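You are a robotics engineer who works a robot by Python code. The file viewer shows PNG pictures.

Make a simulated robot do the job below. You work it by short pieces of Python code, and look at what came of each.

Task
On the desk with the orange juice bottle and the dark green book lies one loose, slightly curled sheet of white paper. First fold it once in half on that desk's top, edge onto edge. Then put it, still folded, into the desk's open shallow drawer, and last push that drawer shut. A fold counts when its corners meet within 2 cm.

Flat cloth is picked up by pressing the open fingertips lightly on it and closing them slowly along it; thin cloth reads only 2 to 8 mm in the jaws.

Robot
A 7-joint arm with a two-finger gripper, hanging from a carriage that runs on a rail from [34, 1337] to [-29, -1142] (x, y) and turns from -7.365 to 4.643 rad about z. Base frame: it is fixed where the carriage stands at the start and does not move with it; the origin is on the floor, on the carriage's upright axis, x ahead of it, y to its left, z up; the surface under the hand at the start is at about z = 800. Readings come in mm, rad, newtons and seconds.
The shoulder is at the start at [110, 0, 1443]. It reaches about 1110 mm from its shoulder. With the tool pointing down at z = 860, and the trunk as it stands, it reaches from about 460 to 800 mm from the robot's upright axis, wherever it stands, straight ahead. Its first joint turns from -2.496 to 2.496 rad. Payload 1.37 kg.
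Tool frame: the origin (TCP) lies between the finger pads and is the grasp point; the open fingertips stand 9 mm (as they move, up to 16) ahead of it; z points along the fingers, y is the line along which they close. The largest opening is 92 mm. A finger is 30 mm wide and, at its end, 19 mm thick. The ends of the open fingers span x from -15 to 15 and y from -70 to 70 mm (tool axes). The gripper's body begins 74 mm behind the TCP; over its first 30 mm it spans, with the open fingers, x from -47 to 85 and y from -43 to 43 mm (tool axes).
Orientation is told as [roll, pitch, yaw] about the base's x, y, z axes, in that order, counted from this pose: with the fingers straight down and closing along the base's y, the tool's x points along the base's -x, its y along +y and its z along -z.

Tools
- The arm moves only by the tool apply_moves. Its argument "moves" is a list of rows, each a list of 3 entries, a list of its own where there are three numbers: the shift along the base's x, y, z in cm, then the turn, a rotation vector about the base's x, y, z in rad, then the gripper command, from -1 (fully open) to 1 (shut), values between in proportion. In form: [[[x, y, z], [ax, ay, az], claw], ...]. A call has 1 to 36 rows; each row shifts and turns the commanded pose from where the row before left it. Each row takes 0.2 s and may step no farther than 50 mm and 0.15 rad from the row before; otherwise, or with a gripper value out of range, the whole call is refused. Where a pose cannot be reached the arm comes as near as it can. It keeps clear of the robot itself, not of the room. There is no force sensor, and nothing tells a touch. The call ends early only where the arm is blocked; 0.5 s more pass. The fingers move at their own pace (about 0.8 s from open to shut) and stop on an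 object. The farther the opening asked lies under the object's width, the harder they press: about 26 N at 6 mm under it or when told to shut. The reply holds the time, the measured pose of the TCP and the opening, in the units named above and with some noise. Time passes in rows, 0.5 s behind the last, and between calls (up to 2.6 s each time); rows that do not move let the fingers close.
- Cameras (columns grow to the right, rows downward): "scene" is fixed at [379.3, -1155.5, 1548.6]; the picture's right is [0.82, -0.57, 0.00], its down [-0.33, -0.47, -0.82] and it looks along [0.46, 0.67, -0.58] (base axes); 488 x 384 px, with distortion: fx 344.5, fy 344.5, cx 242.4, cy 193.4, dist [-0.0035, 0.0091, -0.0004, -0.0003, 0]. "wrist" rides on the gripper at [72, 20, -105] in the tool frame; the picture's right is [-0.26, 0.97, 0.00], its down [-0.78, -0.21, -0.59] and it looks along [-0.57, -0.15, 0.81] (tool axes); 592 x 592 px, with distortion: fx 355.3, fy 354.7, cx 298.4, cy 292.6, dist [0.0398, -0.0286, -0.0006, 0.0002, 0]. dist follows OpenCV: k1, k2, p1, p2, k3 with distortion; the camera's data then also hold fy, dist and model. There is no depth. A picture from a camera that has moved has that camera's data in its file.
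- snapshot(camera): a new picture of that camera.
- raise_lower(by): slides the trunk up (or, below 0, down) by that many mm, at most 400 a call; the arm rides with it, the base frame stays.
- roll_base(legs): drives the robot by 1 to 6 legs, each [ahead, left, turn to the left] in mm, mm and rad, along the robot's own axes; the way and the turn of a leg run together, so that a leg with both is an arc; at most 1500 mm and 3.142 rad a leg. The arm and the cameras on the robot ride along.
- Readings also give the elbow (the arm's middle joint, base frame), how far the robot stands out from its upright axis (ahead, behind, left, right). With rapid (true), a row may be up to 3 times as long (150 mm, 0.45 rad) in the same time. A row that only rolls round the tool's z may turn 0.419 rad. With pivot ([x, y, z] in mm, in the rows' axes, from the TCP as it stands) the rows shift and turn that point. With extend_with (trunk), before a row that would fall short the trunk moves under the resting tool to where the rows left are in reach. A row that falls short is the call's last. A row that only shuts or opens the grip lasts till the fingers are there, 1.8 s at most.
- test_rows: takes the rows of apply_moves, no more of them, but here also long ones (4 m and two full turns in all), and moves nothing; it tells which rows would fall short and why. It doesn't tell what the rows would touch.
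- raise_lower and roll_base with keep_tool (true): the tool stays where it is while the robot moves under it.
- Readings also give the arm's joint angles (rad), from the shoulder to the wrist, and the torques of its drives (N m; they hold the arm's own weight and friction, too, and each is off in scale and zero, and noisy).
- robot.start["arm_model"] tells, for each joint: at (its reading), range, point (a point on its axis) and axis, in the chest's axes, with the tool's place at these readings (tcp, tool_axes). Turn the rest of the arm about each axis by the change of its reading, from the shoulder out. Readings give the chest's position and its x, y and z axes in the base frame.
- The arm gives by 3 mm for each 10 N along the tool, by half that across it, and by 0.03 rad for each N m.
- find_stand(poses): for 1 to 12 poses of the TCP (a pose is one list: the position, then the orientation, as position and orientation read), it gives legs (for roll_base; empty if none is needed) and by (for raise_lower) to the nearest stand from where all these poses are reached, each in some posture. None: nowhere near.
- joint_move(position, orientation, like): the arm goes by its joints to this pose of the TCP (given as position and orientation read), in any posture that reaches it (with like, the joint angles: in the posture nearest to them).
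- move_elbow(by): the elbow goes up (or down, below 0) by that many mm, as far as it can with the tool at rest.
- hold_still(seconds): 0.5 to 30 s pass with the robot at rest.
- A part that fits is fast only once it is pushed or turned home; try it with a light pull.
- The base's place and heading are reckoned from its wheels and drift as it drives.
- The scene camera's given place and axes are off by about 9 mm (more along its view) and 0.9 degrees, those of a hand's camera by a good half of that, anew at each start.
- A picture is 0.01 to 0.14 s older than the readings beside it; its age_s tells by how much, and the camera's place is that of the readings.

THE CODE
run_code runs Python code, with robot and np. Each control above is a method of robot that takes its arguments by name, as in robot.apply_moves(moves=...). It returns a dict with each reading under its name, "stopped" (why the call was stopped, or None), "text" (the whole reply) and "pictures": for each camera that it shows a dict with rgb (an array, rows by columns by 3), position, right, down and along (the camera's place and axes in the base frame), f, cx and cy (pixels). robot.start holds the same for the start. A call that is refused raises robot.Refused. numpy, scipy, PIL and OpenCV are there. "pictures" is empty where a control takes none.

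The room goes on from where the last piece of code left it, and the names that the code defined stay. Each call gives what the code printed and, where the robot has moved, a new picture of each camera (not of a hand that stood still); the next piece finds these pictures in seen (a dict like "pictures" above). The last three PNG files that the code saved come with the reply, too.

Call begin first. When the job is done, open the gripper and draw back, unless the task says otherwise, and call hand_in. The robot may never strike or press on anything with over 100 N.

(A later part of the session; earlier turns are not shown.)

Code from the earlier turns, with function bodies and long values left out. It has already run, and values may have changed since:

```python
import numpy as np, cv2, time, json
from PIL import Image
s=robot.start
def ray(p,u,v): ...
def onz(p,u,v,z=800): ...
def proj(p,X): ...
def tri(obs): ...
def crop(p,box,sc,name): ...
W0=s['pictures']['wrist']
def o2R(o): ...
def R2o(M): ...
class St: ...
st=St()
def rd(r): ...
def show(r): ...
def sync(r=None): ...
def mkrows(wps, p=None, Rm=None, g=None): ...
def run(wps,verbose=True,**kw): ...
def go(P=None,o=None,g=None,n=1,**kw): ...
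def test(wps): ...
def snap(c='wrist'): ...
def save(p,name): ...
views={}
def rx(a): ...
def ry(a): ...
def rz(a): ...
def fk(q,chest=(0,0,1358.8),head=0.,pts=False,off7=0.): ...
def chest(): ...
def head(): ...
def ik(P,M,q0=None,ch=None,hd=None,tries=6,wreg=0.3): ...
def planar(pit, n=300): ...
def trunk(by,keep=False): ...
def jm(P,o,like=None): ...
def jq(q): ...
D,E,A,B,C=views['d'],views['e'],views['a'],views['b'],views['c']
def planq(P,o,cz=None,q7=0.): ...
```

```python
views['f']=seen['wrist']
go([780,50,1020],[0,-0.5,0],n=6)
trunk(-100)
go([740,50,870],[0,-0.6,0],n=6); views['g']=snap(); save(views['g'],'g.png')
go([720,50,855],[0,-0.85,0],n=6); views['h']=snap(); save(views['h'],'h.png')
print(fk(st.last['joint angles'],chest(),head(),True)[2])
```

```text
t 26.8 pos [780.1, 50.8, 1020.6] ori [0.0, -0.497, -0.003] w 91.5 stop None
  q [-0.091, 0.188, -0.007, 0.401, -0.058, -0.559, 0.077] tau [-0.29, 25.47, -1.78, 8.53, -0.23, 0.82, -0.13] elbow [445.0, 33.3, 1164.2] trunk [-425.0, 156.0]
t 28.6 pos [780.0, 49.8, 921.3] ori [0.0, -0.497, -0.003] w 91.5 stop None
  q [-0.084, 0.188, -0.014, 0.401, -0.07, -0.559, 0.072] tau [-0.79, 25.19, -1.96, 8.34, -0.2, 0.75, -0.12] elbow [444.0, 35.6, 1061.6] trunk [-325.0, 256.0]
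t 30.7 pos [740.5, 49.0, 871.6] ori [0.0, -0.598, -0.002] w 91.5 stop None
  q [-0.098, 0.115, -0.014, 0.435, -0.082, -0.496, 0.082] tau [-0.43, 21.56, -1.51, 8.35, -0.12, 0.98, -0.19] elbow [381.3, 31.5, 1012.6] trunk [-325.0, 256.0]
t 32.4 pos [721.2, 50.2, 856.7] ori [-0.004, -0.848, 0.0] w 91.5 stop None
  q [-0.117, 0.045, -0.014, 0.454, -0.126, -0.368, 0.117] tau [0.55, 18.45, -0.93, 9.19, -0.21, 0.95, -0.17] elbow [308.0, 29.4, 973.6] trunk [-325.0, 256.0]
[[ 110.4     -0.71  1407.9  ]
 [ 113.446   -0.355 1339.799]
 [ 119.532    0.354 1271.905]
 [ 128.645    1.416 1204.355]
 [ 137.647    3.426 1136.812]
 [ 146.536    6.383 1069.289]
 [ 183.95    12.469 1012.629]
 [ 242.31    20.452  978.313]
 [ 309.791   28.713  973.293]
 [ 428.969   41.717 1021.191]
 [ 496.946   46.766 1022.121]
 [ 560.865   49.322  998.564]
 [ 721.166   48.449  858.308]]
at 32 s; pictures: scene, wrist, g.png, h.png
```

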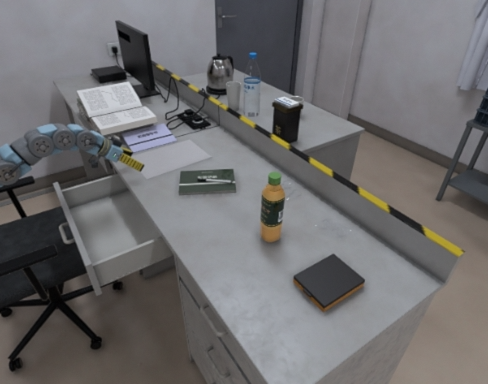

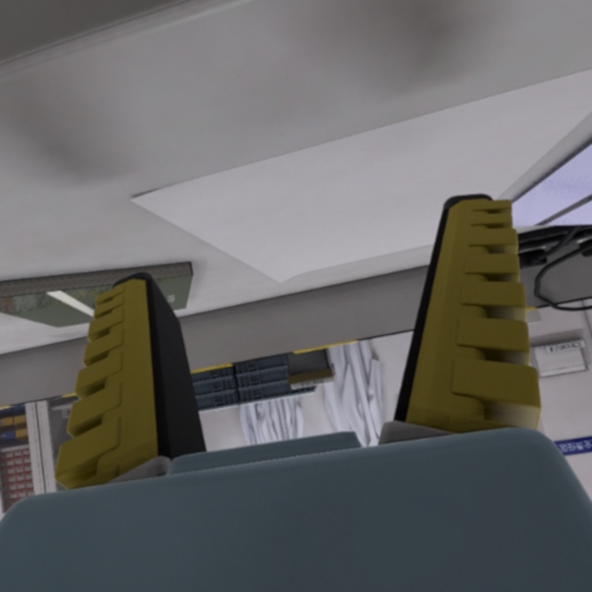

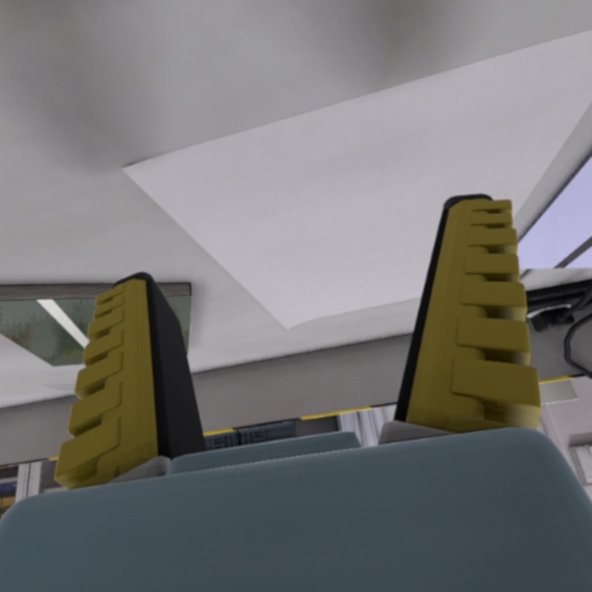

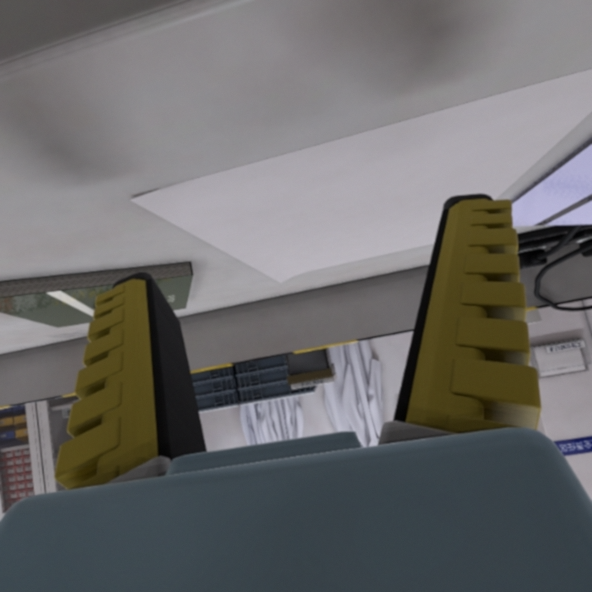

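```python
G,H,F=views['g'],views['h'],views['f']
def enh(p,box,sc,name,lo=None,hi=None,rot=False):
    im=(p['rgb'] if isinstance(p,dict) else p)[box[1]:box[3],box[0]:box[2]].astype(float)
    lo=np.percentile(im,2) if lo is None else lo; hi=np.percentile(im,99.5) if hi is None else hi
    im=np.clip((im-lo)/(hi-lo),0,1)*255
    I=Image.fromarray(im.astype(np.uint8)).resize((int(im.shape[1]*sc),int(im.shape[0]*sc)),Image.BICUBIC)
    if rot: I=I.rotate(180)
    I.save(name)
enh(H,(110,120,440,310),4,'h1.png',90,190)
enh(G,(100,100,440,350),4,'g1.png',90,190)
print('c1',tri([(W0,82,136),(A,181,180),(B,265,236),(C,291,281),(D,466,115),(G,123,169),(H,131,199)]))
print('c3',tri([(W0,218,373),(A,277,390),(B,325,408),(F,304,209),(G,287,329),(H,280,282)]))
print('c4',tri([(W0,377,341),(F,491,159)]))
print('green top',tri([(A,203,297),(B,269,330),(C,290,369),(F,213,54),(G,191,283),(H,192,262)]))
```

```text
c1 (array([733.412, -18.301, 799.556]), [1.2, 1.5, 0.8, 0.7, 1.9, 0.9, 0.7])
c3 (array([1028.946,  -19.776,  805.08 ]), [0.5, 1.4, 0.3, 1.4, 0.0, 0.8])
c4 (array([1028.433,  188.023,  803.188]), [0.0, 0.0])
green top (array([861.118, -54.714, 798.689]), [1.6, 0.6, 0.3, 0.4, 0.5, 0.6])
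at 32 s; pictures: h1.png, g1.png
```

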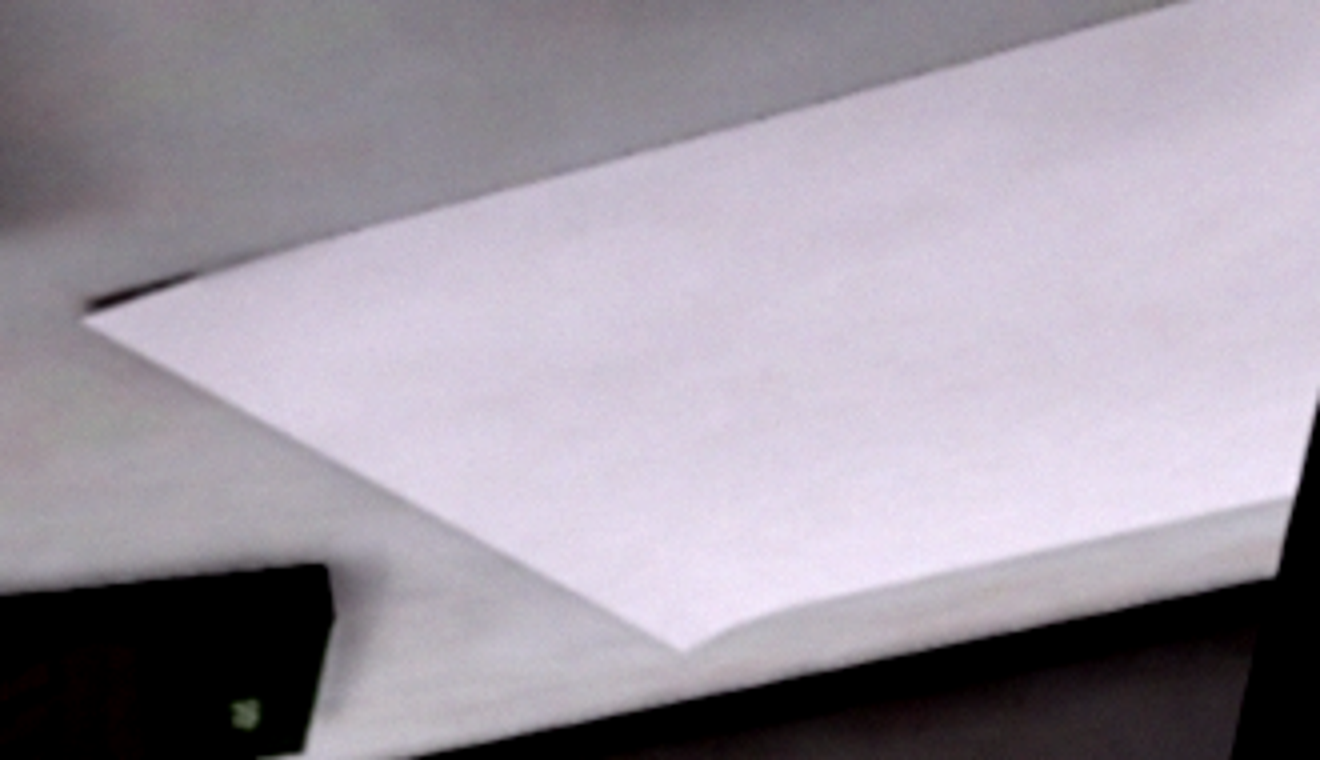

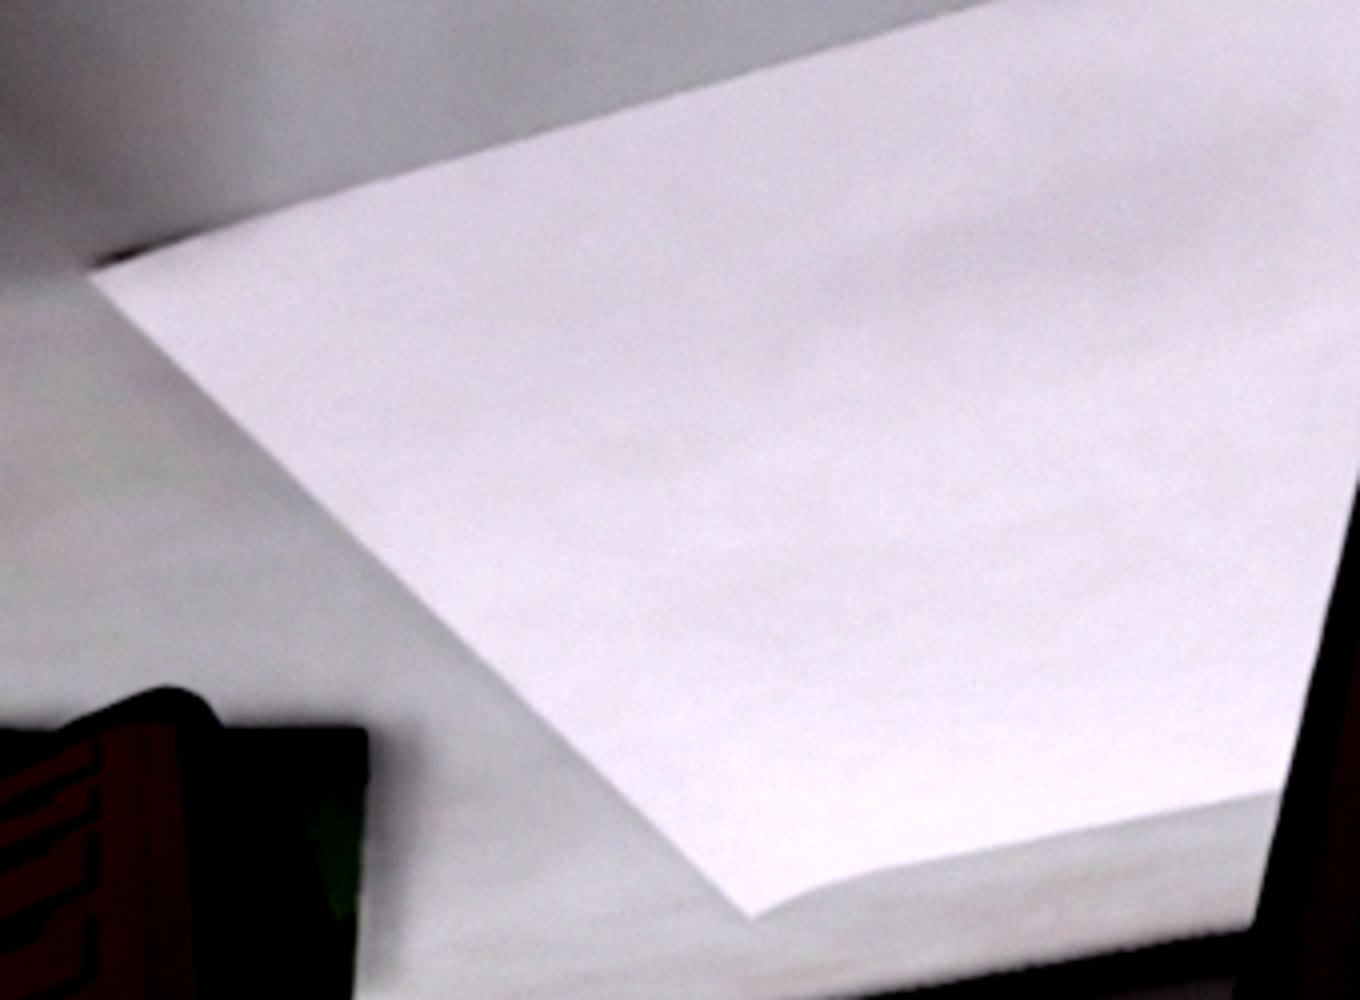

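```python
go([740,50,900],[0,-0.5,0],n=5)
fing={}
ims=[]
for g in [-0.5,0,0.5,0.8,1]:
    r=run([(None,None,g,3),(None,None,g,2)],verbose=False); print(g,r['width'])
    p=snap(); fing[g]=p; ims.append(p['rgb'][130:490,100:500])
ims.append(H['rgb'][130:490,100:500])
Image.fromarray(np.vstack([np.hstack(ims[:3]),np.hstack(ims[3:])])).save('fing.png')
crop(fing[1],(180,150,440,480),3,'closed.png')
crop(snap('scene'),(90,100,190,190),8,'sc.png')
```

```text
t 33.9 pos [740.4, 50.8, 901.2] ori [0.003, -0.501, -0.004] w 91.5 stop None
  q [-0.091, 0.141, -0.016, 0.445, -0.072, -0.567, 0.07] tau [-0.18, 22.93, -1.85, 8.05, -0.2, 0.88, -0.13] elbow [405.4, 32.8, 1043.6] trunk [-325.0, 256.0]
-0.5 68.9
0 46.6
0.5 23.7
0.8 10.3
1 0.0
at 44 s; pictures: scene, wrist, fing.png, closed.png, sc.png
```

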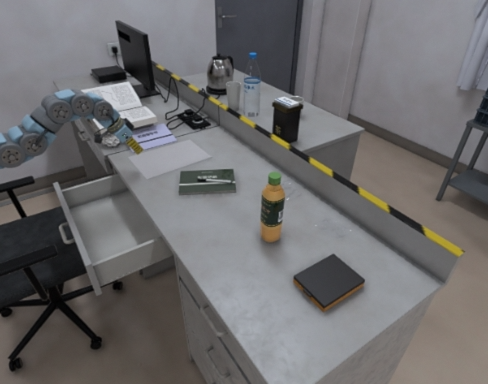

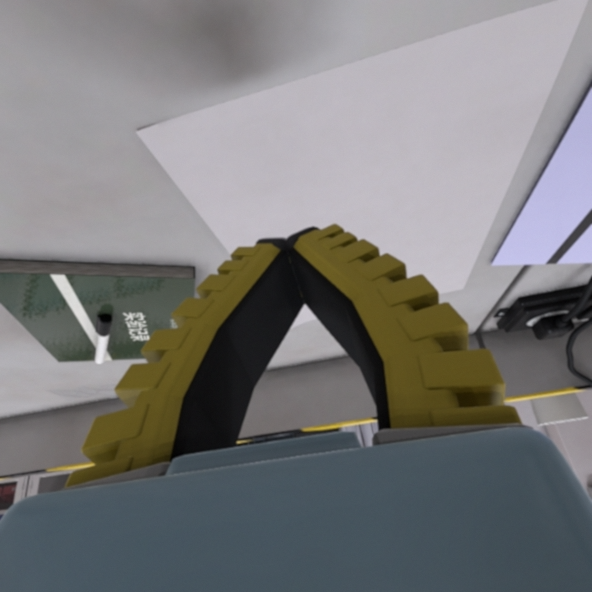

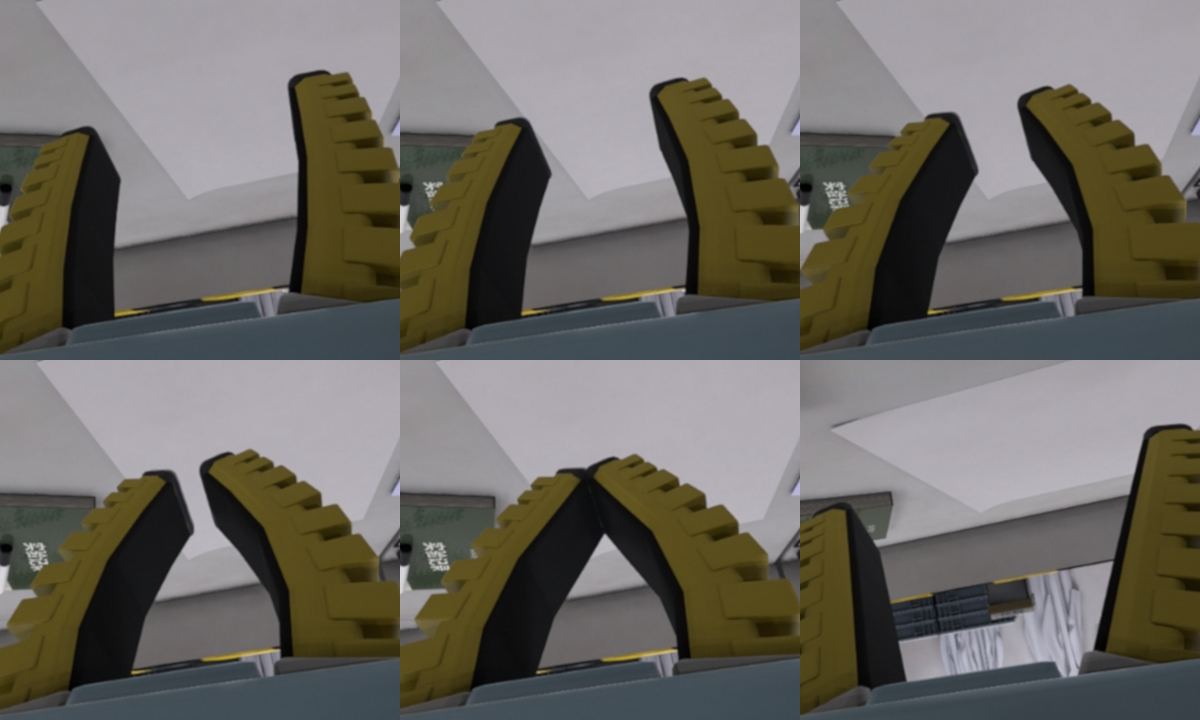

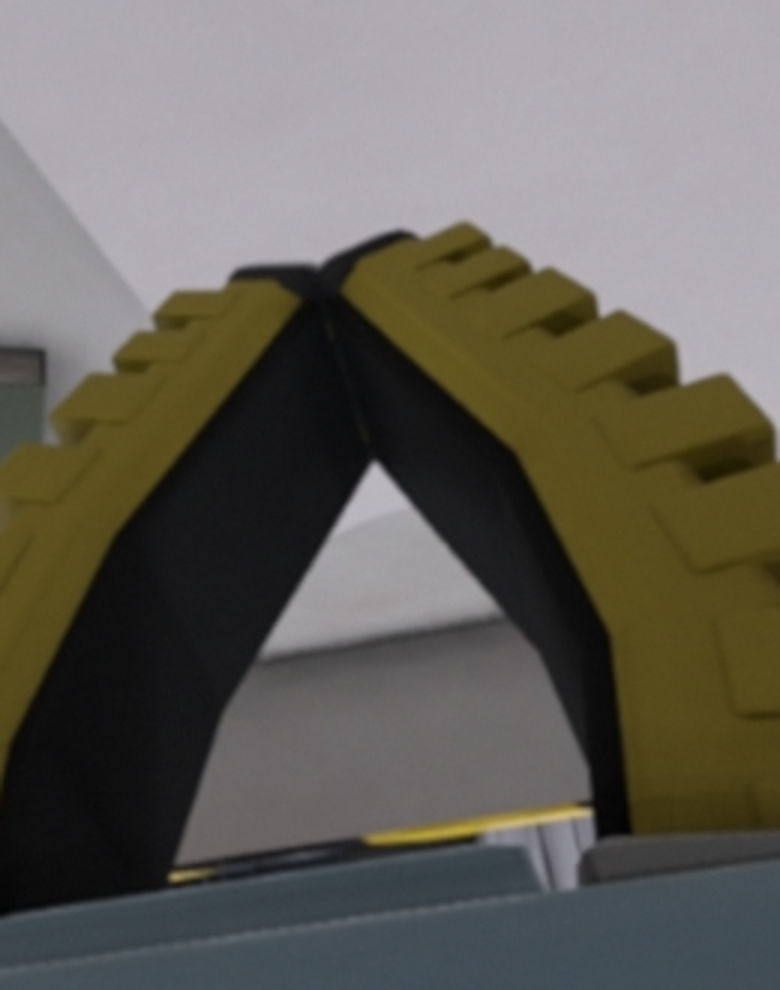

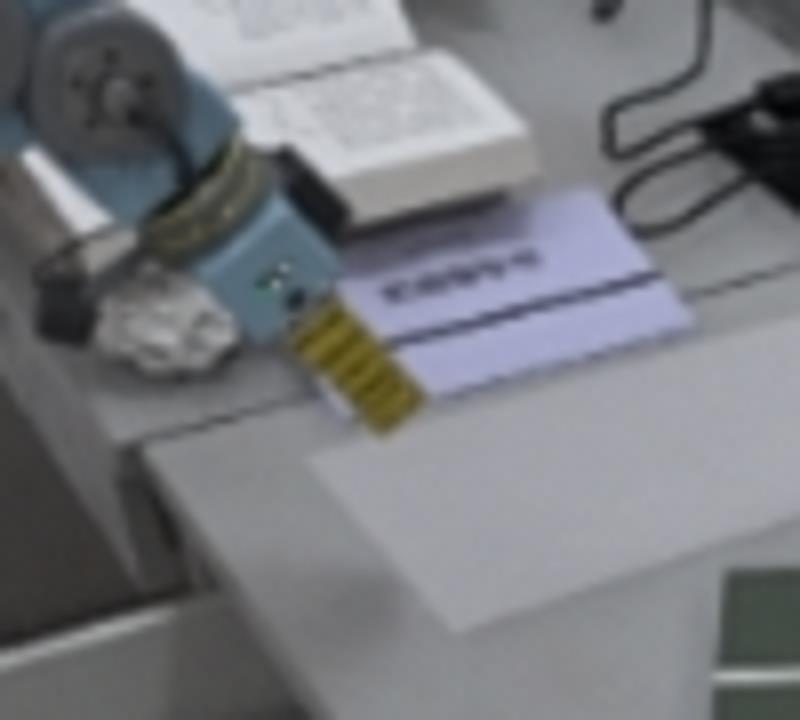

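```python
WC={'position':np.array([72,20,-105.]),'f':355.3,'fy':354.7,'cx':298.4,'cy':292.6,'dist':W0['dist']}
M0=o2R(s['orientation'])
for k in ['right','down','along']: WC[k]=M0.T@W0[k]
WC['position']=M0.T@(W0['position']-np.array(s['position']));print(WC)
def onx(u,v,x=15):
    o,d=ray(WC,u,v); return o+d*(x-o[0])/d[0]
cl=lambda a,b:(180+a/3,150+b/3)
for n,uv,x in [('tip meet near',cl(322,290),15),('tip meet far',cl(373,458),-15),('R tip end',cl(405,232),15),('R tip inner',cl(325,268),15),('L tip end',cl(240,268),15),('L tip in',cl(310,266),15),('R knee1',cl(518,455),15),('R knee2',cl(608,635),15),('L knee1',cl(112,545),15),('L knee2',cl(10,745),15),('Lfar knee1',cl(222,710),-15),('Rfar knee1',cl(540,650),-15),('R rib',cl(470,223),13)]:
    print(n,onx(*uv,x))
print('open R tip',onx(447,200),onx(490,196),onx(512,201),'L tip',onx(148,274),onx(118,281),onx(96,296), 'base',onx(397,420),onx(157,455))
off={-0.5:(0,0),0:(400,0),0.5:(800,0),0.8:(0,360)}
for g,pts in {-0.5:[(290,80),(325,71),(92,130),(65,132)],0:[(652,90),(683,79),(525,120),(498,123)],0.5:[(1020,100),(1048,88),(955,115),(928,116)],0.8:[(201,468),(228,453),(172,473),(146,473)]}.items():
    print(g,[onx(u-off[g][0]+100,v-off[g][1]+130).round(1)[1:] for u,v in pts])
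```

```text
{'position': array([  70.696,   19.2  , -103.571]), 'f': 355.3, 'fy': 354.7, 'cx': 298.4, 'cy': 292.6, 'dist': array([ 0.04 , -0.029, -0.001,  0.   ,  0.   ]), 'right': array([-0.262,  0.965, -0.   ]), 'down': array([-0.78 , -0.212, -0.588]), 'along': array([-0.568, -0.154,  0.809])}
tip meet near [15.     0.184  3.832]
tip meet far [-15.     -1.545  10.593]
R tip end [15.    10.263 13.316]
R tip inner [15.     0.416  9.073]
L tip end [ 15.    -10.636  14.614]
L tip in [15.    -1.477 10.534]
R knee1 [ 15.     18.122 -33.172]
R knee2 [ 15.     21.552 -54.074]
L knee1 [ 15.    -18.023 -33.823]
L knee2 [ 15.    -21.897 -54.158]
Lfar knee1 [-15.    -18.966 -28.123]
Rfar knee1 [-15.     15.748 -27.791]
R rib [13.    17.957 15.59 ]
open R tip [15.   54.53  9.18] [15.    65.954  4.662] [15.    69.438 -1.798] L tip [ 15.    -54.116   8.492] [ 15.    -66.665   8.647] [ 15.    -72.058   1.005] base [ 15.     21.409 -67.283] [ 15.    -23.695 -66.711]
-0.5 [array([36.7, 12.3]), array([48.4, 12.5]), array([-37.1,  11.3]), array([-49.4,  15.1])]
0 [array([23.5, 11.9]), array([34.7, 14.4]), array([-24.2,  12.9]), array([-35.8,  15.9])]
0.5 [array([11.9, 10.3]), array([22.3, 14.2]), array([-12.2,  11. ]), array([-23.5,  15.6])]
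0.8 [array([5. , 7.7]), array([15.1, 14.2]), array([-5.6,  9.3]), array([-16.1,  14.4])]
at 44 s; pictures: none, as the robot has not moved
```

```python
for zt in [700,750,812,850,900,960]:
  print('z',zt)
  for pit in [0.3,0,-0.3,-0.6,-0.9,-1.2,-1.57]:
    x,z=planar(pit,400);out=[]
    for cz in [1160,1210,1260,1310,1359,1410,1460]:
        m=(abs(z+cz-zt)<2)&(x>200)
        out.append('%d:%s'%(cz,'%4d-%4d'%(x[m].min(),x[m].max()) if m.any() else '    -    '))
    print('  %5.2f'%pit,'  '.join(out))
```

```text
z 700
   0.30 1160: 666- 744  1210: 644- 731  1260: 623- 713  1310: 598- 691  1359: 565- 665  1410: 507- 632  1460: 200- 593
   0.00 1160: 752- 823  1210: 728- 811  1260: 690- 793  1310: 620- 772  1359: 307- 746  1410: 200- 714  1460: 201- 676
  -0.30 1160: 738- 896  1210: 672- 882  1260: 534- 864  1310: 422- 841  1359: 317- 814  1410: 200- 780  1460: 201- 741
  -0.60 1160: 592- 955  1210: 551- 938  1260: 491- 917  1310: 395- 890  1359: 200- 861  1410: 201- 823  1460: 200- 778
  -0.90 1160: 586- 992  1210: 523- 971  1260: 407- 945  1310: 224- 914  1359: 200- 877  1410: 200- 832  1460: 201- 778
  -1.20 1160: 511-1001  1210: 287- 974  1260: 243- 941  1310: 200- 902  1359: 201- 856  1410: 200- 798  1460: 201- 725
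  -1.57 1160: 264- 965  1210: 200- 927  1260: 200- 882  1310: 201- 827  1359: 200- 760  1410: 200- 666  1460: 230- 510
z 750
   0.30 1160: 703- 754  1210: 666- 744  1260: 644- 731  1310: 623- 713  1359: 598- 692  1410: 565- 664  1460: 507- 632
   0.00 1160: 786- 833  1210: 752- 823  1260: 728- 811  1310: 690- 793  1359: 622- 772  1410: 304- 746  1460: 200- 714
  -0.30 1160: 786- 906  1210: 738- 896  1260: 672- 882  1310: 534- 864  1359: 422- 841  1410: 314- 813  1460: 200- 780
  -0.60 1160: 669- 967  1210: 592- 955  1260: 551- 938  1310: 491- 917  1359: 398- 891  1410: 200- 859  1460: 201- 823
  -0.90 1160: 629-1009  1210: 586- 992  1260: 523- 971  1310: 407- 945  1359: 226- 914  1410: 200- 876  1460: 200- 832
  -1.20 1160: 589-1023  1210: 511-1001  1260: 287- 974  1310: 243- 941  1359: 200- 903  1410: 201- 854  1460: 200- 798
  -1.57 1160: 307- 997  1210: 264- 965  1260: 200- 927  1310: 200- 882  1359: 201- 828  1410: 200- 758  1460: 200- 666
z 812
   0.30 1160: 732- 761  1210: 710- 756  1260: 676- 747  1310: 647- 735  1359: 629- 718  1410: 604- 696  1460: 573- 671
   0.00 1160: 813- 839  1210: 792- 834  1260: 762- 826  1310: 733- 814  1359: 704- 798  1410: 639- 778  1460: 534- 752
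  -0.30 1160: 826- 914  1210: 796- 908  1260: 750- 899  1310: 693- 886  1359: 588- 869  1410: 439- 847  1460: 348- 820
  -0.60 1160: 759- 978  1210: 693- 970  1260: 601- 958  1310: 561- 942  1359: 510- 922  1410: 425- 897  1460: 201- 868
  -0.90 1160: 668-1024  1210: 638-1012  1260: 598- 996  1310: 542- 976  1359: 448- 952  1410: 236- 922  1460: 200- 886
  -1.20 1160: 650-1045  1210: 602-1028  1260: 534-1006  1310: 295- 980  1359: 255- 950  1410: 201- 912  1460: 201- 867
  -1.57 1160: 543-1028  1210: 315-1003  1260: 276- 973  1310: 219- 937  1359: 201- 895  1410: 201- 841  1460: 201- 776
z 850
   0.30 1160: 743- 762  1210: 727- 760  1260: 703- 754  1310: 666- 744  1359: 644- 731  1410: 623- 713  1460: 598- 691
   0.00 1160: 823- 840  1210: 808- 838  1260: 786- 833  1310: 752- 823  1359: 728- 811  1410: 690- 793  1460: 620- 772
  -0.30 1160: 843- 916  1210: 818- 913  1260: 786- 906  1310: 738- 896  1359: 675- 882  1410: 534- 864  1460: 422- 841
  -0.60 1160: 794- 982  1210: 745- 977  1260: 669- 967  1310: 592- 955  1359: 551- 938  1410: 491- 917  1460: 395- 890
  -0.90 1160: 684-1031  1210: 662-1022  1260: 629-1009  1310: 586- 992  1359: 525- 971  1410: 407- 945  1460: 224- 914
  -1.20 1160: 676-1056  1210: 639-1041  1260: 589-1023  1310: 511-1001  1359: 288- 974  1410: 243- 941  1460: 200- 902
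  -1.57 1160: 597-1045  1210: 519-1023  1260: 307- 997  1310: 264- 965  1359: 200- 928  1410: 200- 882  1460: 201- 827
z 900
   0.30 1160: 752- 759  1210: 743- 762  1260: 727- 760  1310: 703- 754  1359: 668- 744  1410: 644- 731  1460: 623- 713
   0.00 1160: 830- 838  1210: 823- 840  1260: 808- 838  1310: 786- 833  1359: 753- 824  1410: 728- 811  1460: 690- 793
  -0.30 1160: 860- 915  1210: 843- 916  1260: 818- 913  1310: 786- 906  1359: 738- 896  1410: 672- 882  1460: 534- 864
  -0.60 1160: 833- 984  1210: 794- 982  1260: 745- 977  1310: 669- 967  1359: 592- 955  1410: 551- 938  1460: 491- 917
  -0.90 1160: 713-1037  1210: 684-1031  1260: 662-1022  1310: 629-1009  1359: 588- 992  1410: 523- 971  1460: 407- 945
  -1.20 1160: 701-1066  1210: 676-1056  1260: 639-1041  1310: 589-1023  1359: 514-1001  1410: 287- 974  1460: 243- 941
  -1.57 1160: 647-1062  1210: 597-1045  1260: 519-1023  1310: 307- 997  1359: 266- 966  1410: 200- 927  1460: 200- 882
z 960
   0.30 1160:    -      1210: 753- 758  1260: 746- 762  1310: 731- 761  1359: 710- 756  1410: 675- 747  1460: 647- 734
   0.00 1160: 829- 832  1210: 831- 838  1260: 825- 840  1310: 812- 839  1359: 792- 834  1410: 760- 825  1460: 731- 813
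  -0.30 1160: 872- 910  1210: 863- 915  1260: 849- 916  1310: 826- 914  1359: 794- 908  1410: 750- 898  1460: 689- 885
  -0.60 1160: 862- 982  1210: 837- 984  1260: 803- 983  1310: 757- 978  1359: 690- 970  1410: 599- 958  1460: 559- 941
  -0.90 1160: 779-1039  1210: 727-1038  1260: 687-1033  1310: 667-1024  1359: 638-1012  1410: 596- 995  1460: 537- 975
  -1.20 1160: 720-1074  1210: 705-1068  1260: 681-1058  1310: 648-1045  1359: 602-1028  1410: 531-1006  1460: 294- 979
  -1.57 1160: 687-1077  1210: 654-1065  1260: 609-1048  1310: 538-1028  1359: 314-1003  1410: 274- 972  1460: 214- 935
at 44 s; pictures: none, as the robot has not moved
```

```python
go([770,-20,920],[0,-0.2,0],n=5)
trunk(-50)
go([750,-90,850],[0,0,0],n=6)
def steps(zs,n=2):
    for z in zs:
        P=st.p.copy();P[2]=z
        r=run([(P,None,None,n)],verbose=False)
        print(z,np.array(r['position'])-P,r['orientation'],r['width'],r['joint torques'],r['chest position'][2])
        if r['position'][2]-z>2.5: break
steps([830,824,820,817,815,813,811,809,807])
```

```text
t 45.2 pos [769.5, -18.0, 920.3] ori [0.001, -0.198, 0.0] w 0.0 stop None
  q [0.026, 0.26, 0.007, 0.337, 0.019, -0.642, -0.026] tau [-0.4, 29.65, -0.65, 7.23, -0.25, 0.48, -0.23] elbow [502.4, -12.1, 1115.3] trunk [-325.0, 256.0]
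t 46.4 pos [770.1, -19.6, 870.4] ori [0.0, -0.198, 0.0] w 0.0 stop None
  q [0.021, 0.258, 0.01, 0.335, 0.023, -0.641, -0.024] tau [-0.13, 28.2, -2.05, 8.06, -0.07, 0.29, -0.12] elbow [499.8, -15.5, 1064.2] trunk [-275.0, 306.0]
t 48.0 pos [748.9, -89.8, 849.0] ori [0.005, -0.006, -0.001] w 0.0 stop None
  q [0.084, 0.302, 0.047, 0.264, 0.066, -0.653, -0.131] tau [-0.48, 30.2, -0.25, 7.13, -0.2, 0.09, -0.23] elbow [524.3, -60.2, 1089.6] trunk [-275.0, 306.0]
830 [ 0.  -1.   1.9] [0.003, 0.001, 0.0] 0.0 [0.1, 28.76, -0.39, 6.84, -0.02, 0.08, -0.18] 1360.5
824 [-0.2  0.7  1.6] [0.003, 0.0, 0.0] 0.0 [-0.08, 27.92, -0.89, 6.28, -0.08, 0.02, -0.14] 1360.4
820 [0.1 1.4 1.7] [0.003, 0.001, 0.0] 0.0 [0.13, 29.45, -0.35, 7.43, -0.18, 0.16, -0.22] 1360.4
817 [-1.1  0.5  0.3] [0.003, 0.001, 0.0] 0.0 [0.03, 29.2, -0.28, 6.56, -0.06, 0.1, -0.12] 1360.4
815 [-1.4 -0.2  0.3] [0.003, 0.001, 0.0] 0.0 [-0.32, 28.0, -0.33, 6.25, -0.18, -0.16, -0.19] 1360.4
813 [-1.3  0.7  0.9] [0.003, 0.001, 0.0] 0.0 [0.2, 28.06, -0.99, 6.67, -0.11, -0.05, -0.22] 1360.4
811 [-1.3  0.8  3.1] [0.003, 0.001, 0.0] 0.0 [-1.1, 26.98, 0.12, 6.14, -0.1, 0.86, -0.24] 1360.5
at 53 s; pictures: scene, wrist
```

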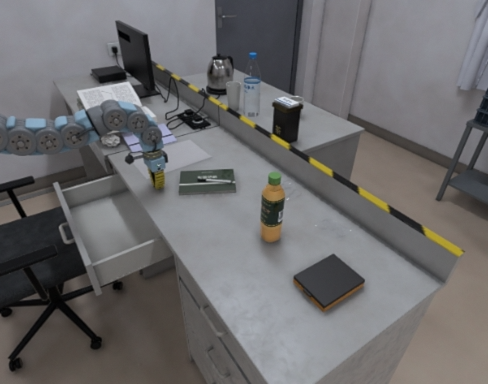

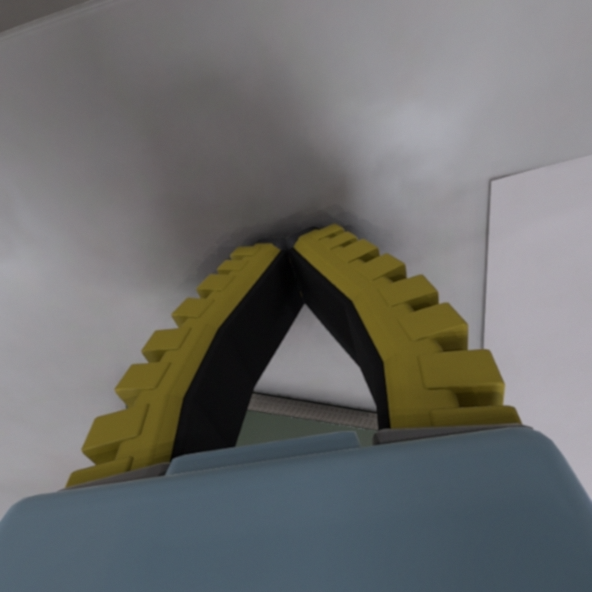

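```python
def steps(zs,n=2,lim=4):
    for z in zs:
        P=st.p.copy();P[2]=z
        r=run([(P,None,None,n)],verbose=False)
        print(z,np.array(r['position'])-P,r['orientation'],r['width'],r['joint torques'],r['chest position'][2])
        if r['position'][2]-z>lim: break
steps([809,808]); 
go([750,-90,830],n=3)
go([745,-110,830],g=-1,n=5)
steps([816,812,810,808,806,804,802,800])
```

```text
809 [-1.1  0.7  4.8] [0.003, 0.001, -0.002] 0.0 [-0.28, 19.94, 0.16, 2.25, -0.16, 3.55, -0.2] 1360.6
t 54.1 pos [749.0, -90.9, 831.2] ori [0.003, 0.0, -0.002] w 0.0 stop None
  q [0.082, 0.304, 0.047, 0.244, 0.065, -0.63, -0.136] tau [-0.63, 25.83, -0.02, 7.8, -0.2, -0.33, -0.23] elbow [524.4, -59.3, 1079.5] trunk [-275.0, 306.0]
t 55.5 pos [745.5, -110.3, 832.8] ori [0.003, 0.001, -0.002] w 91.9 stop None
  q [0.101, 0.302, 0.058, 0.246, 0.079, -0.63, -0.164] tau [-0.31, 29.06, -0.4, 7.37, -0.16, 0.01, -0.17] elbow [519.8, -71.8, 1078.3] trunk [-275.0, 306.0]
816 [-0.6  0.1  0.7] [0.003, 0.001, -0.002] 91.9 [-0.53, 27.6, 0.31, 6.44, -0.09, -0.07, -0.27] 1360.4
812 [0.3 0.9 1.3] [0.003, 0.001, -0.002] 91.9 [0.26, 26.63, 0.21, 10.37, -0.12, -0.61, -0.2] 1360.4
810 [-0.4  0.5 -0.7] [0.003, 0.001, -0.002] 91.9 [0.16, 29.5, -0.14, 7.03, -0.07, -0.07, -0.15] 1360.4
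808 [ 1.8 -0.9  0.9] [0.001, 0.001, -0.002] 91.9 [-0.1, 23.3, 0.72, 3.91, -0.02, 0.84, -0.2] 1360.5
806 [ 1.8 -0.9  2.7] [0.0, 0.0, -0.003] 91.9 [0.2, 18.81, -0.35, 1.0, -0.09, 1.43, -0.19] 1360.5
804 [ 1.8 -1.   4.6] [0.0, 0.0, -0.003] 91.9 [-0.17, 4.36, -1.16, -10.12, -0.12, 3.65, -0.27] 1360.6
at 60 s; pictures: scene, wrist
```

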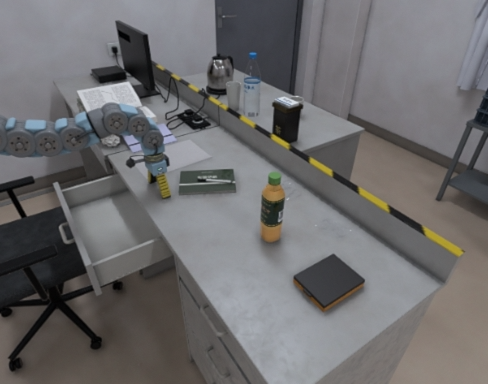

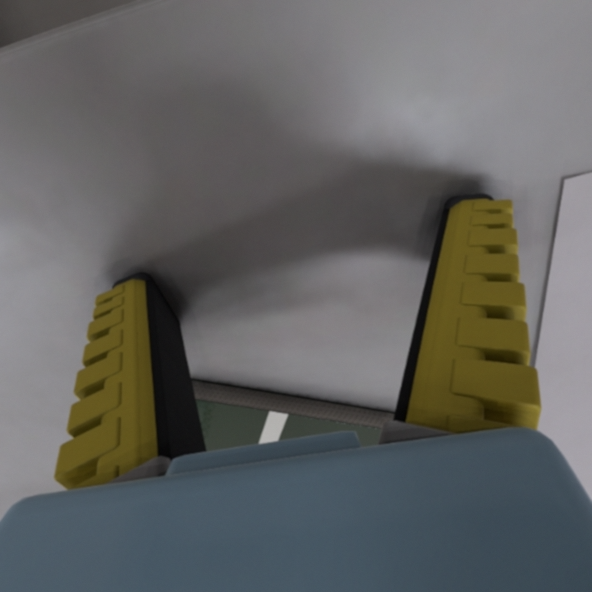

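```python
touch={}
for g in [-0.75,-0.5,-0.25,0,0.3,0.6]:
    run([([750,-110,826],None,None,2),(None,None,g,3),(None,None,g,1)],verbose=False)
    w=st.last['width']
    zc={-0.75:809.5,-0.5:811,-0.25:812,0:812.5,0.3:812.5,0.6:812}[g]
    r=run([([750,-110,818],None,None,2),([750,-110,zc],None,None,3)],verbose=False)
    touch[g]=r['position'][2]
    print(g,w,r['width'],zc,r['position'],r['joint torques'])
go([750,-110,860],n=3,g=0.6)
```

```text
-0.75 80.4 80.9 809.5 [750.8, -110.0, 813.5] [0.15, 16.89, -1.03, 0.4, -0.04, 2.71, -0.14]
-0.5 69.7 69.7 811 [750.5, -109.9, 814.4] [0.01, 20.58, -0.85, 2.99, 0.06, 2.1, -0.29]
-0.25 58.2 58.3 812 [750.7, -110.1, 816.8] [0.02, 13.08, -1.18, -2.71, -0.04, 2.82, -0.25]
0 47.0 47.3 812.5 [749.5, -110.2, 816.7] [-0.42, 17.42, -0.88, 1.14, -0.07, 1.75, -0.15]
0.3 33.3 33.7 812.5 [750.6, -110.5, 815.5] [-1.67, 17.83, -2.17, 2.31, 0.03, 1.73, -0.15]
0.6 19.2 19.4 812 [750.7, -110.5, 815.0] [-0.25, 26.05, -0.71, 9.93, -0.06, 1.58, -0.22]
t 78.4 pos [748.6, -109.4, 862.3] ori [0.002, -0.002, -0.003] w 19.0 stop None
  q [0.101, 0.309, 0.058, 0.264, 0.08, -0.66, -0.159] tau [-0.9, 28.03, -0.51, 7.82, -0.13, -0.06, -0.25] elbow [526.0, -74.6, 1095.2] trunk [-275.0, 306.0]
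at 78 s; pictures: scene, wrist
```

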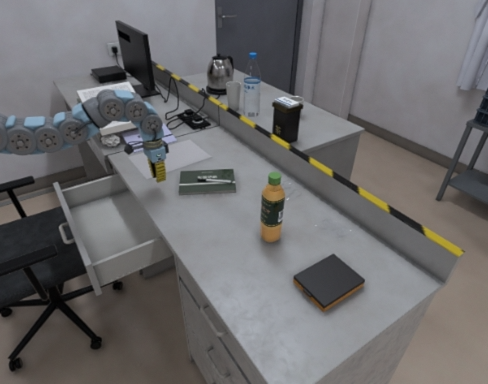

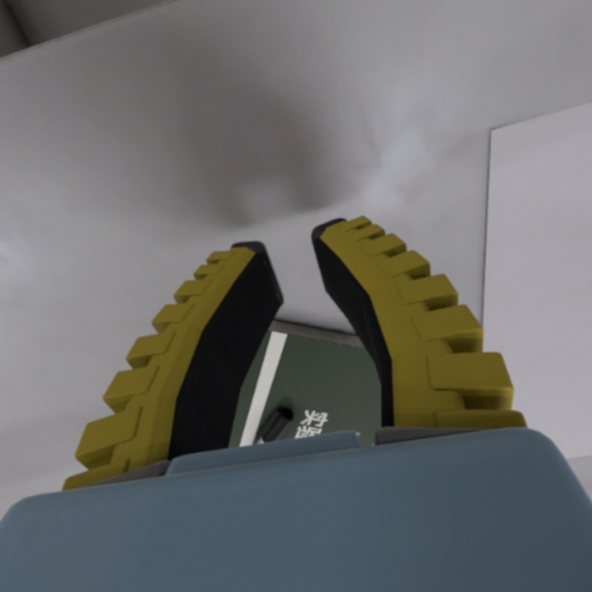

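```python
def ztouch(w): return np.interp(w,[0,19,33,47,58,70,80,92],[814,815,815.8,816.5,816.3,814.8,813,809])
go([790,85,850],[0,0,0],g=-1,n=6)
views['i']=snap()
go([790,85,815],n=3)
steps([811,809,808])
r=run([([715,85,808],None,None,10)]);
```

```text
t 80.0 pos [789.6, 86.0, 852.3] ori [-0.005, 0.003, -0.002] w 92.2 stop None
  q [-0.077, 0.384, -0.035, 0.138, -0.033, -0.567, 0.14] tau [0.15, 34.8, -2.02, 1.96, -0.04, 0.68, -0.15] elbow [568.4, 56.3, 1134.7] trunk [-275.0, 306.0]
t 81.0 pos [789.7, 85.8, 818.7] ori [-0.001, 0.001, -0.003] w 92.2 stop None
  q [-0.079, 0.401, -0.031, 0.079, -0.024, -0.504, 0.141] tau [-0.92, 31.05, -1.88, 6.82, -0.21, -0.01, -0.21] elbow [570.7, 57.0, 1132.8] trunk [-275.0, 306.0]
811 [0.5 1.1 1.8] [-0.001, -0.001, -0.003] 92.2 [-0.17, 31.37, -1.6, 7.89, 0.02, -0.05, -0.26] 1356.8
809 [0.5 0.5 1.7] [-0.001, -0.001, -0.005] 92.2 [-0.65, 31.96, -2.07, 6.7, -0.2, 0.28, -0.14] 1356.9
808 [0.8 0.  2.4] [0.001, -0.001, -0.003] 92.2 [0.68, 24.88, -1.29, 2.45, -0.31, -0.65, -0.15] 1356.9
t 85.6 pos [716.2, 84.4, 811.2] ori [0.001, -0.005, -0.002] w 92.2 stop None
  q [-0.079, 0.251, -0.054, 0.304, -0.087, -0.656, 0.122] tau [0.18, 21.71, -3.18, 4.25, -0.04, -0.61, -0.13] elbow [490.2, 55.1, 1045.2] trunk [-275.0, 306.0]
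at 86 s; pictures: scene, wrist
```

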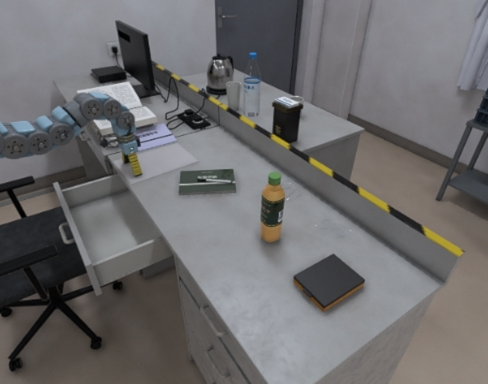

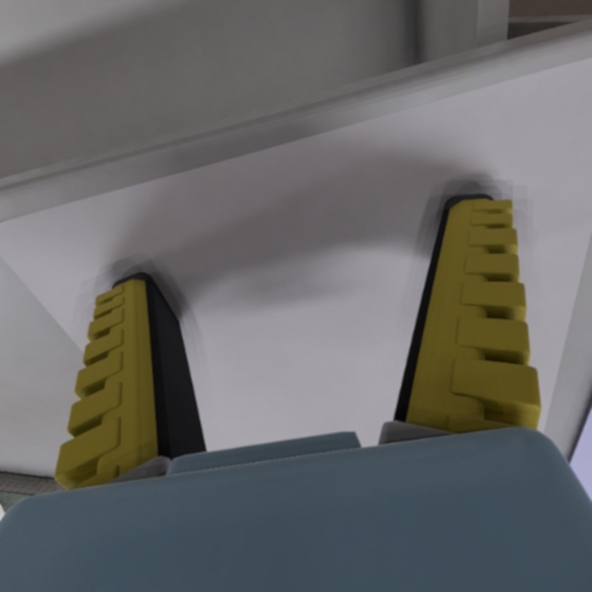

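```python
p=seen['wrist'];print(onz(p,0,221,801),onz(p,300,143,801),onz(p,590,58,801))
go([715,85,830],n=3)
go([790,85,830],n=4)
go([790,85,814],n=2); go([790,85,808],n=3)
go([712,85,808],n=10)
go([712,85,830],n=3)
go([760,85,900],n=4)
```

```text
[666.916  -6.824 801.   ] [669.224  99.509 801.   ] [669.065 179.979 801.   ]
t 86.7 pos [714.7, 84.2, 831.6] ori [-0.004, -0.001, -0.002] w 92.2 stop None
  q [-0.08, 0.253, -0.054, 0.321, -0.091, -0.681, 0.117] tau [0.02, 26.93, -2.56, 8.84, -0.07, -0.05, -0.27] elbow [490.9, 60.8, 1052.5] trunk [-275.0, 306.0]
t 88.0 pos [789.9, 84.5, 831.3] ori [-0.004, 0.0, -0.004] w 92.2 stop None
  q [-0.049, 0.389, -0.051, 0.112, -0.042, -0.538, 0.143] tau [0.14, 30.27, -2.11, 5.86, -0.18, 0.01, -0.15] elbow [570.7, 51.4, 1128.5] trunk [-275.0, 306.0]
t 88.8 pos [790.6, 84.8, 816.5] ori [-0.004, 0.0, -0.004] w 92.2 stop None
  q [-0.052, 0.4, -0.049, 0.079, -0.037, -0.506, 0.147] tau [0.35, 30.46, -2.81, 4.86, -0.16, 0.18, -0.26] elbow [571.3, 52.7, 1129.7] trunk [-275.0, 306.0]
t 89.7 pos [791.2, 85.5, 810.3] ori [-0.002, -0.001, -0.004] w 92.2 stop None
  q [-0.091, 0.412, -0.021, 0.054, -0.014, -0.483, 0.136] tau [-0.61, 23.99, -1.66, 1.32, -0.17, -0.73, -0.18] elbow [573.6, 58.7, 1137.5] trunk [-275.0, 306.0]
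t 92.0 pos [712.8, 85.3, 810.2] ori [-0.002, -0.003, -0.004] w 92.2 stop None
  q [-0.106, 0.248, -0.03, 0.311, -0.049, -0.661, 0.129] tau [0.23, 19.19, -2.25, 4.07, -0.06, -0.81, -0.27] elbow [487.7, 54.5, 1043.1] trunk [-275.0, 306.0]
t 93.5 pos [711.4, 84.4, 830.9] ori [-0.004, -0.001, -0.002] w 92.2 stop None
  q [-0.108, 0.25, -0.03, 0.326, -0.052, -0.684, 0.127] tau [0.1, 27.08, -1.96, 7.5, -0.08, 0.07, -0.16] elbow [489.6, 56.2, 1048.2] trunk [-275.0, 306.0]
t 94.7 pos [758.9, 85.0, 900.1] ori [-0.004, 0.0, -0.004] w 92.2 stop None
  q [-0.021, 0.325, -0.093, 0.272, -0.12, -0.689, 0.12] tau [-0.62, 30.62, -3.62, 6.85, -0.08, 0.11, -0.26] elbow [534.1, 57.9, 1119.6] trunk [-275.0, 306.0]
at 95 s; pictures: scene, wrist
```

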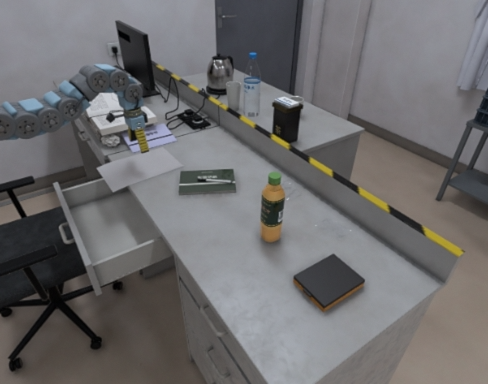

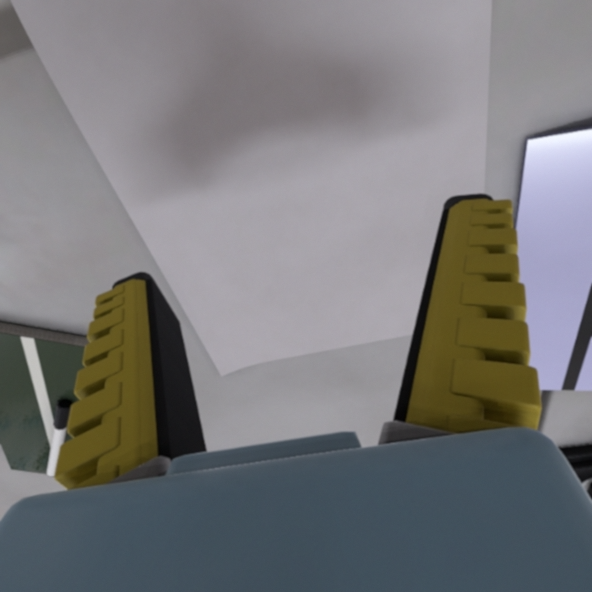

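```python
views['j']=seen['wrist']
crop(seen['scene'],(80,130,210,220),8,'sc.png')
trunk(100)
go([700,0,900],[0,0,0.75],n=6); views['k']=snap(); save(views['k'],'k.png')
go([670,-60,870],[0.2,0,1.5],n=6); views['l']=snap()
```

```text
t 96.5 pos [759.5, 85.9, 1000.7] ori [-0.004, 0.0, -0.002] w 92.2 stop None
  q [0.086, 0.328, -0.178, 0.26, -0.222, -0.682, 0.117] tau [-0.71, 29.17, -5.27, 6.0, -0.07, 0.21, -0.21] elbow [536.5, 62.6, 1219.5] trunk [-375.0, 206.0]
t 98.1 pos [700.3, 0.6, 903.0] ori [0.002, 0.001, 0.75] w 92.2 stop None
  q [0.082, 0.225, -0.077, 0.335, -0.129, -0.674, -0.792] tau [-0.72, 24.48, -3.23, 7.53, -0.24, -0.13, -0.23] elbow [474.3, 9.6, 1126.7] trunk [-375.0, 206.0]
t 99.7 pos [671.7, -60.1, 871.5] ori [0.202, -0.007, 1.502] w 92.2 stop None
  q [0.077, 0.258, 0.021, 0.267, 0.031, -0.681, -1.6] tau [-0.7, 26.99, -1.46, 5.41, -0.13, -0.39, -0.11] elbow [492.1, -42.2, 1137.4] trunk [-375.0, 206.0]
at 100 s; pictures: scene, wrist, sc.png, k.png
```

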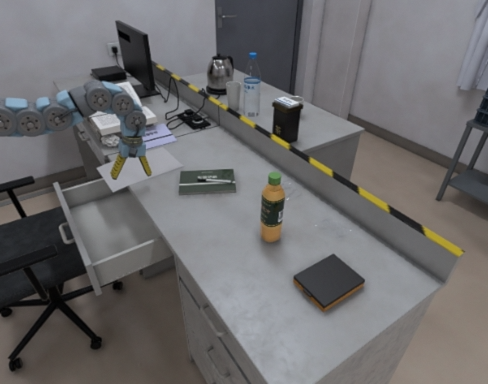

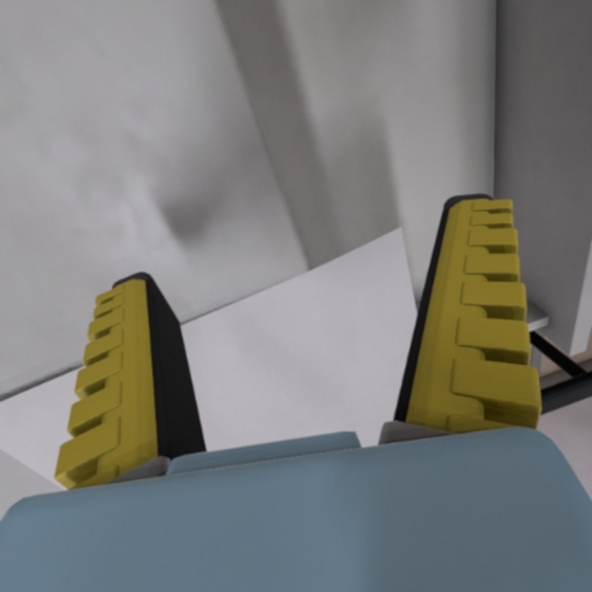

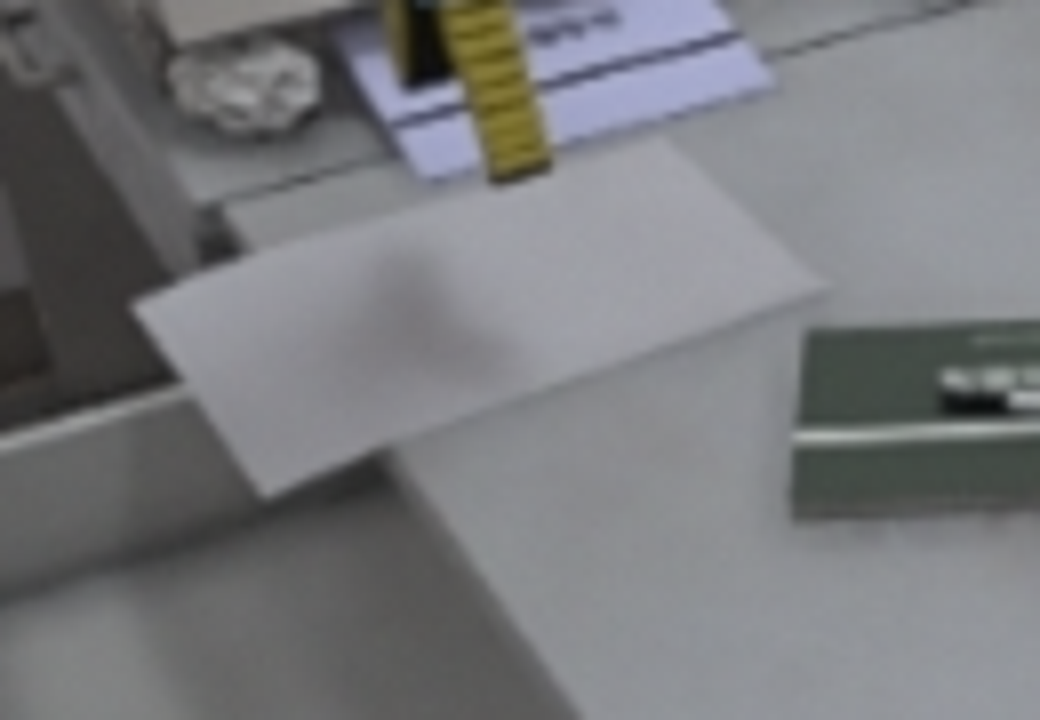

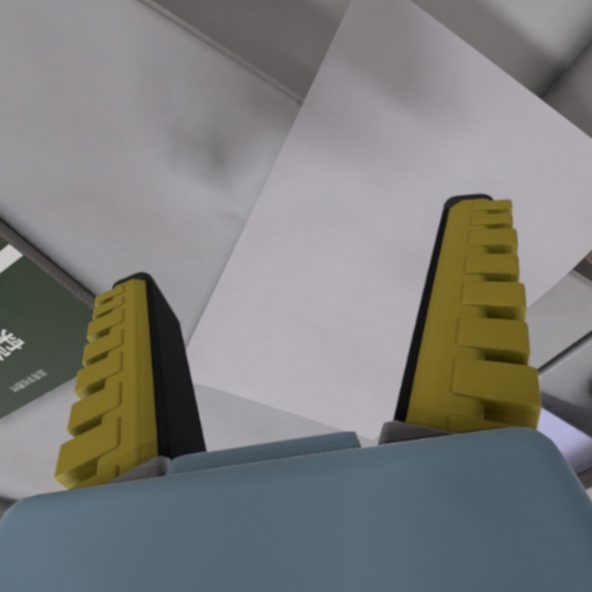

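```python
go([660,20,940],[0,0,1.5],n=6); views['m']=snap(); save(views['m'],'m.png')
go([690,120,940],[0,0,0.0],n=8); views['n']=snap(); save(views['n'],'n.png')
go([690,100,940],[0,0,-1.5],n=8); views['o']=snap()
```

```text
t 101.5 pos [659.4, 20.6, 941.2] ori [0.001, 0.002, 1.502] w 92.2 stop None
  q [-0.431, 0.176, 0.433, 0.367, 0.82, -0.677, -1.161] tau [0.54, 18.79, 5.89, 5.47, -0.03, -0.08, -0.23] elbow [445.0, -54.0, 1160.6] trunk [-375.0, 206.0]
t 104.1 pos [689.4, 120.9, 941.2] ori [0.001, 0.0, -0.002] w 92.2 stop None
  q [-0.649, 0.223, 0.377, 0.286, 0.606, -0.635, 0.344] tau [0.24, 22.78, 7.32, 6.35, 0.03, -0.08, -0.24] elbow [475.7, 45.3, 1187.1] trunk [-375.0, 206.0]
t 106.7 pos [688.9, 100.6, 940.3] ori [-0.002, 0.007, -1.499] w 92.2 stop None
  q [-0.578, 0.22, 0.356, 0.298, 0.59, -0.644, 1.82] tau [-0.21, 23.48, 7.36, 5.08, -0.11, 0.04, -0.18] elbow [475.2, 27.4, 1183.5] trunk [-403.0, 178.0]
at 107 s; pictures: scene, wrist, m.png, n.png
```

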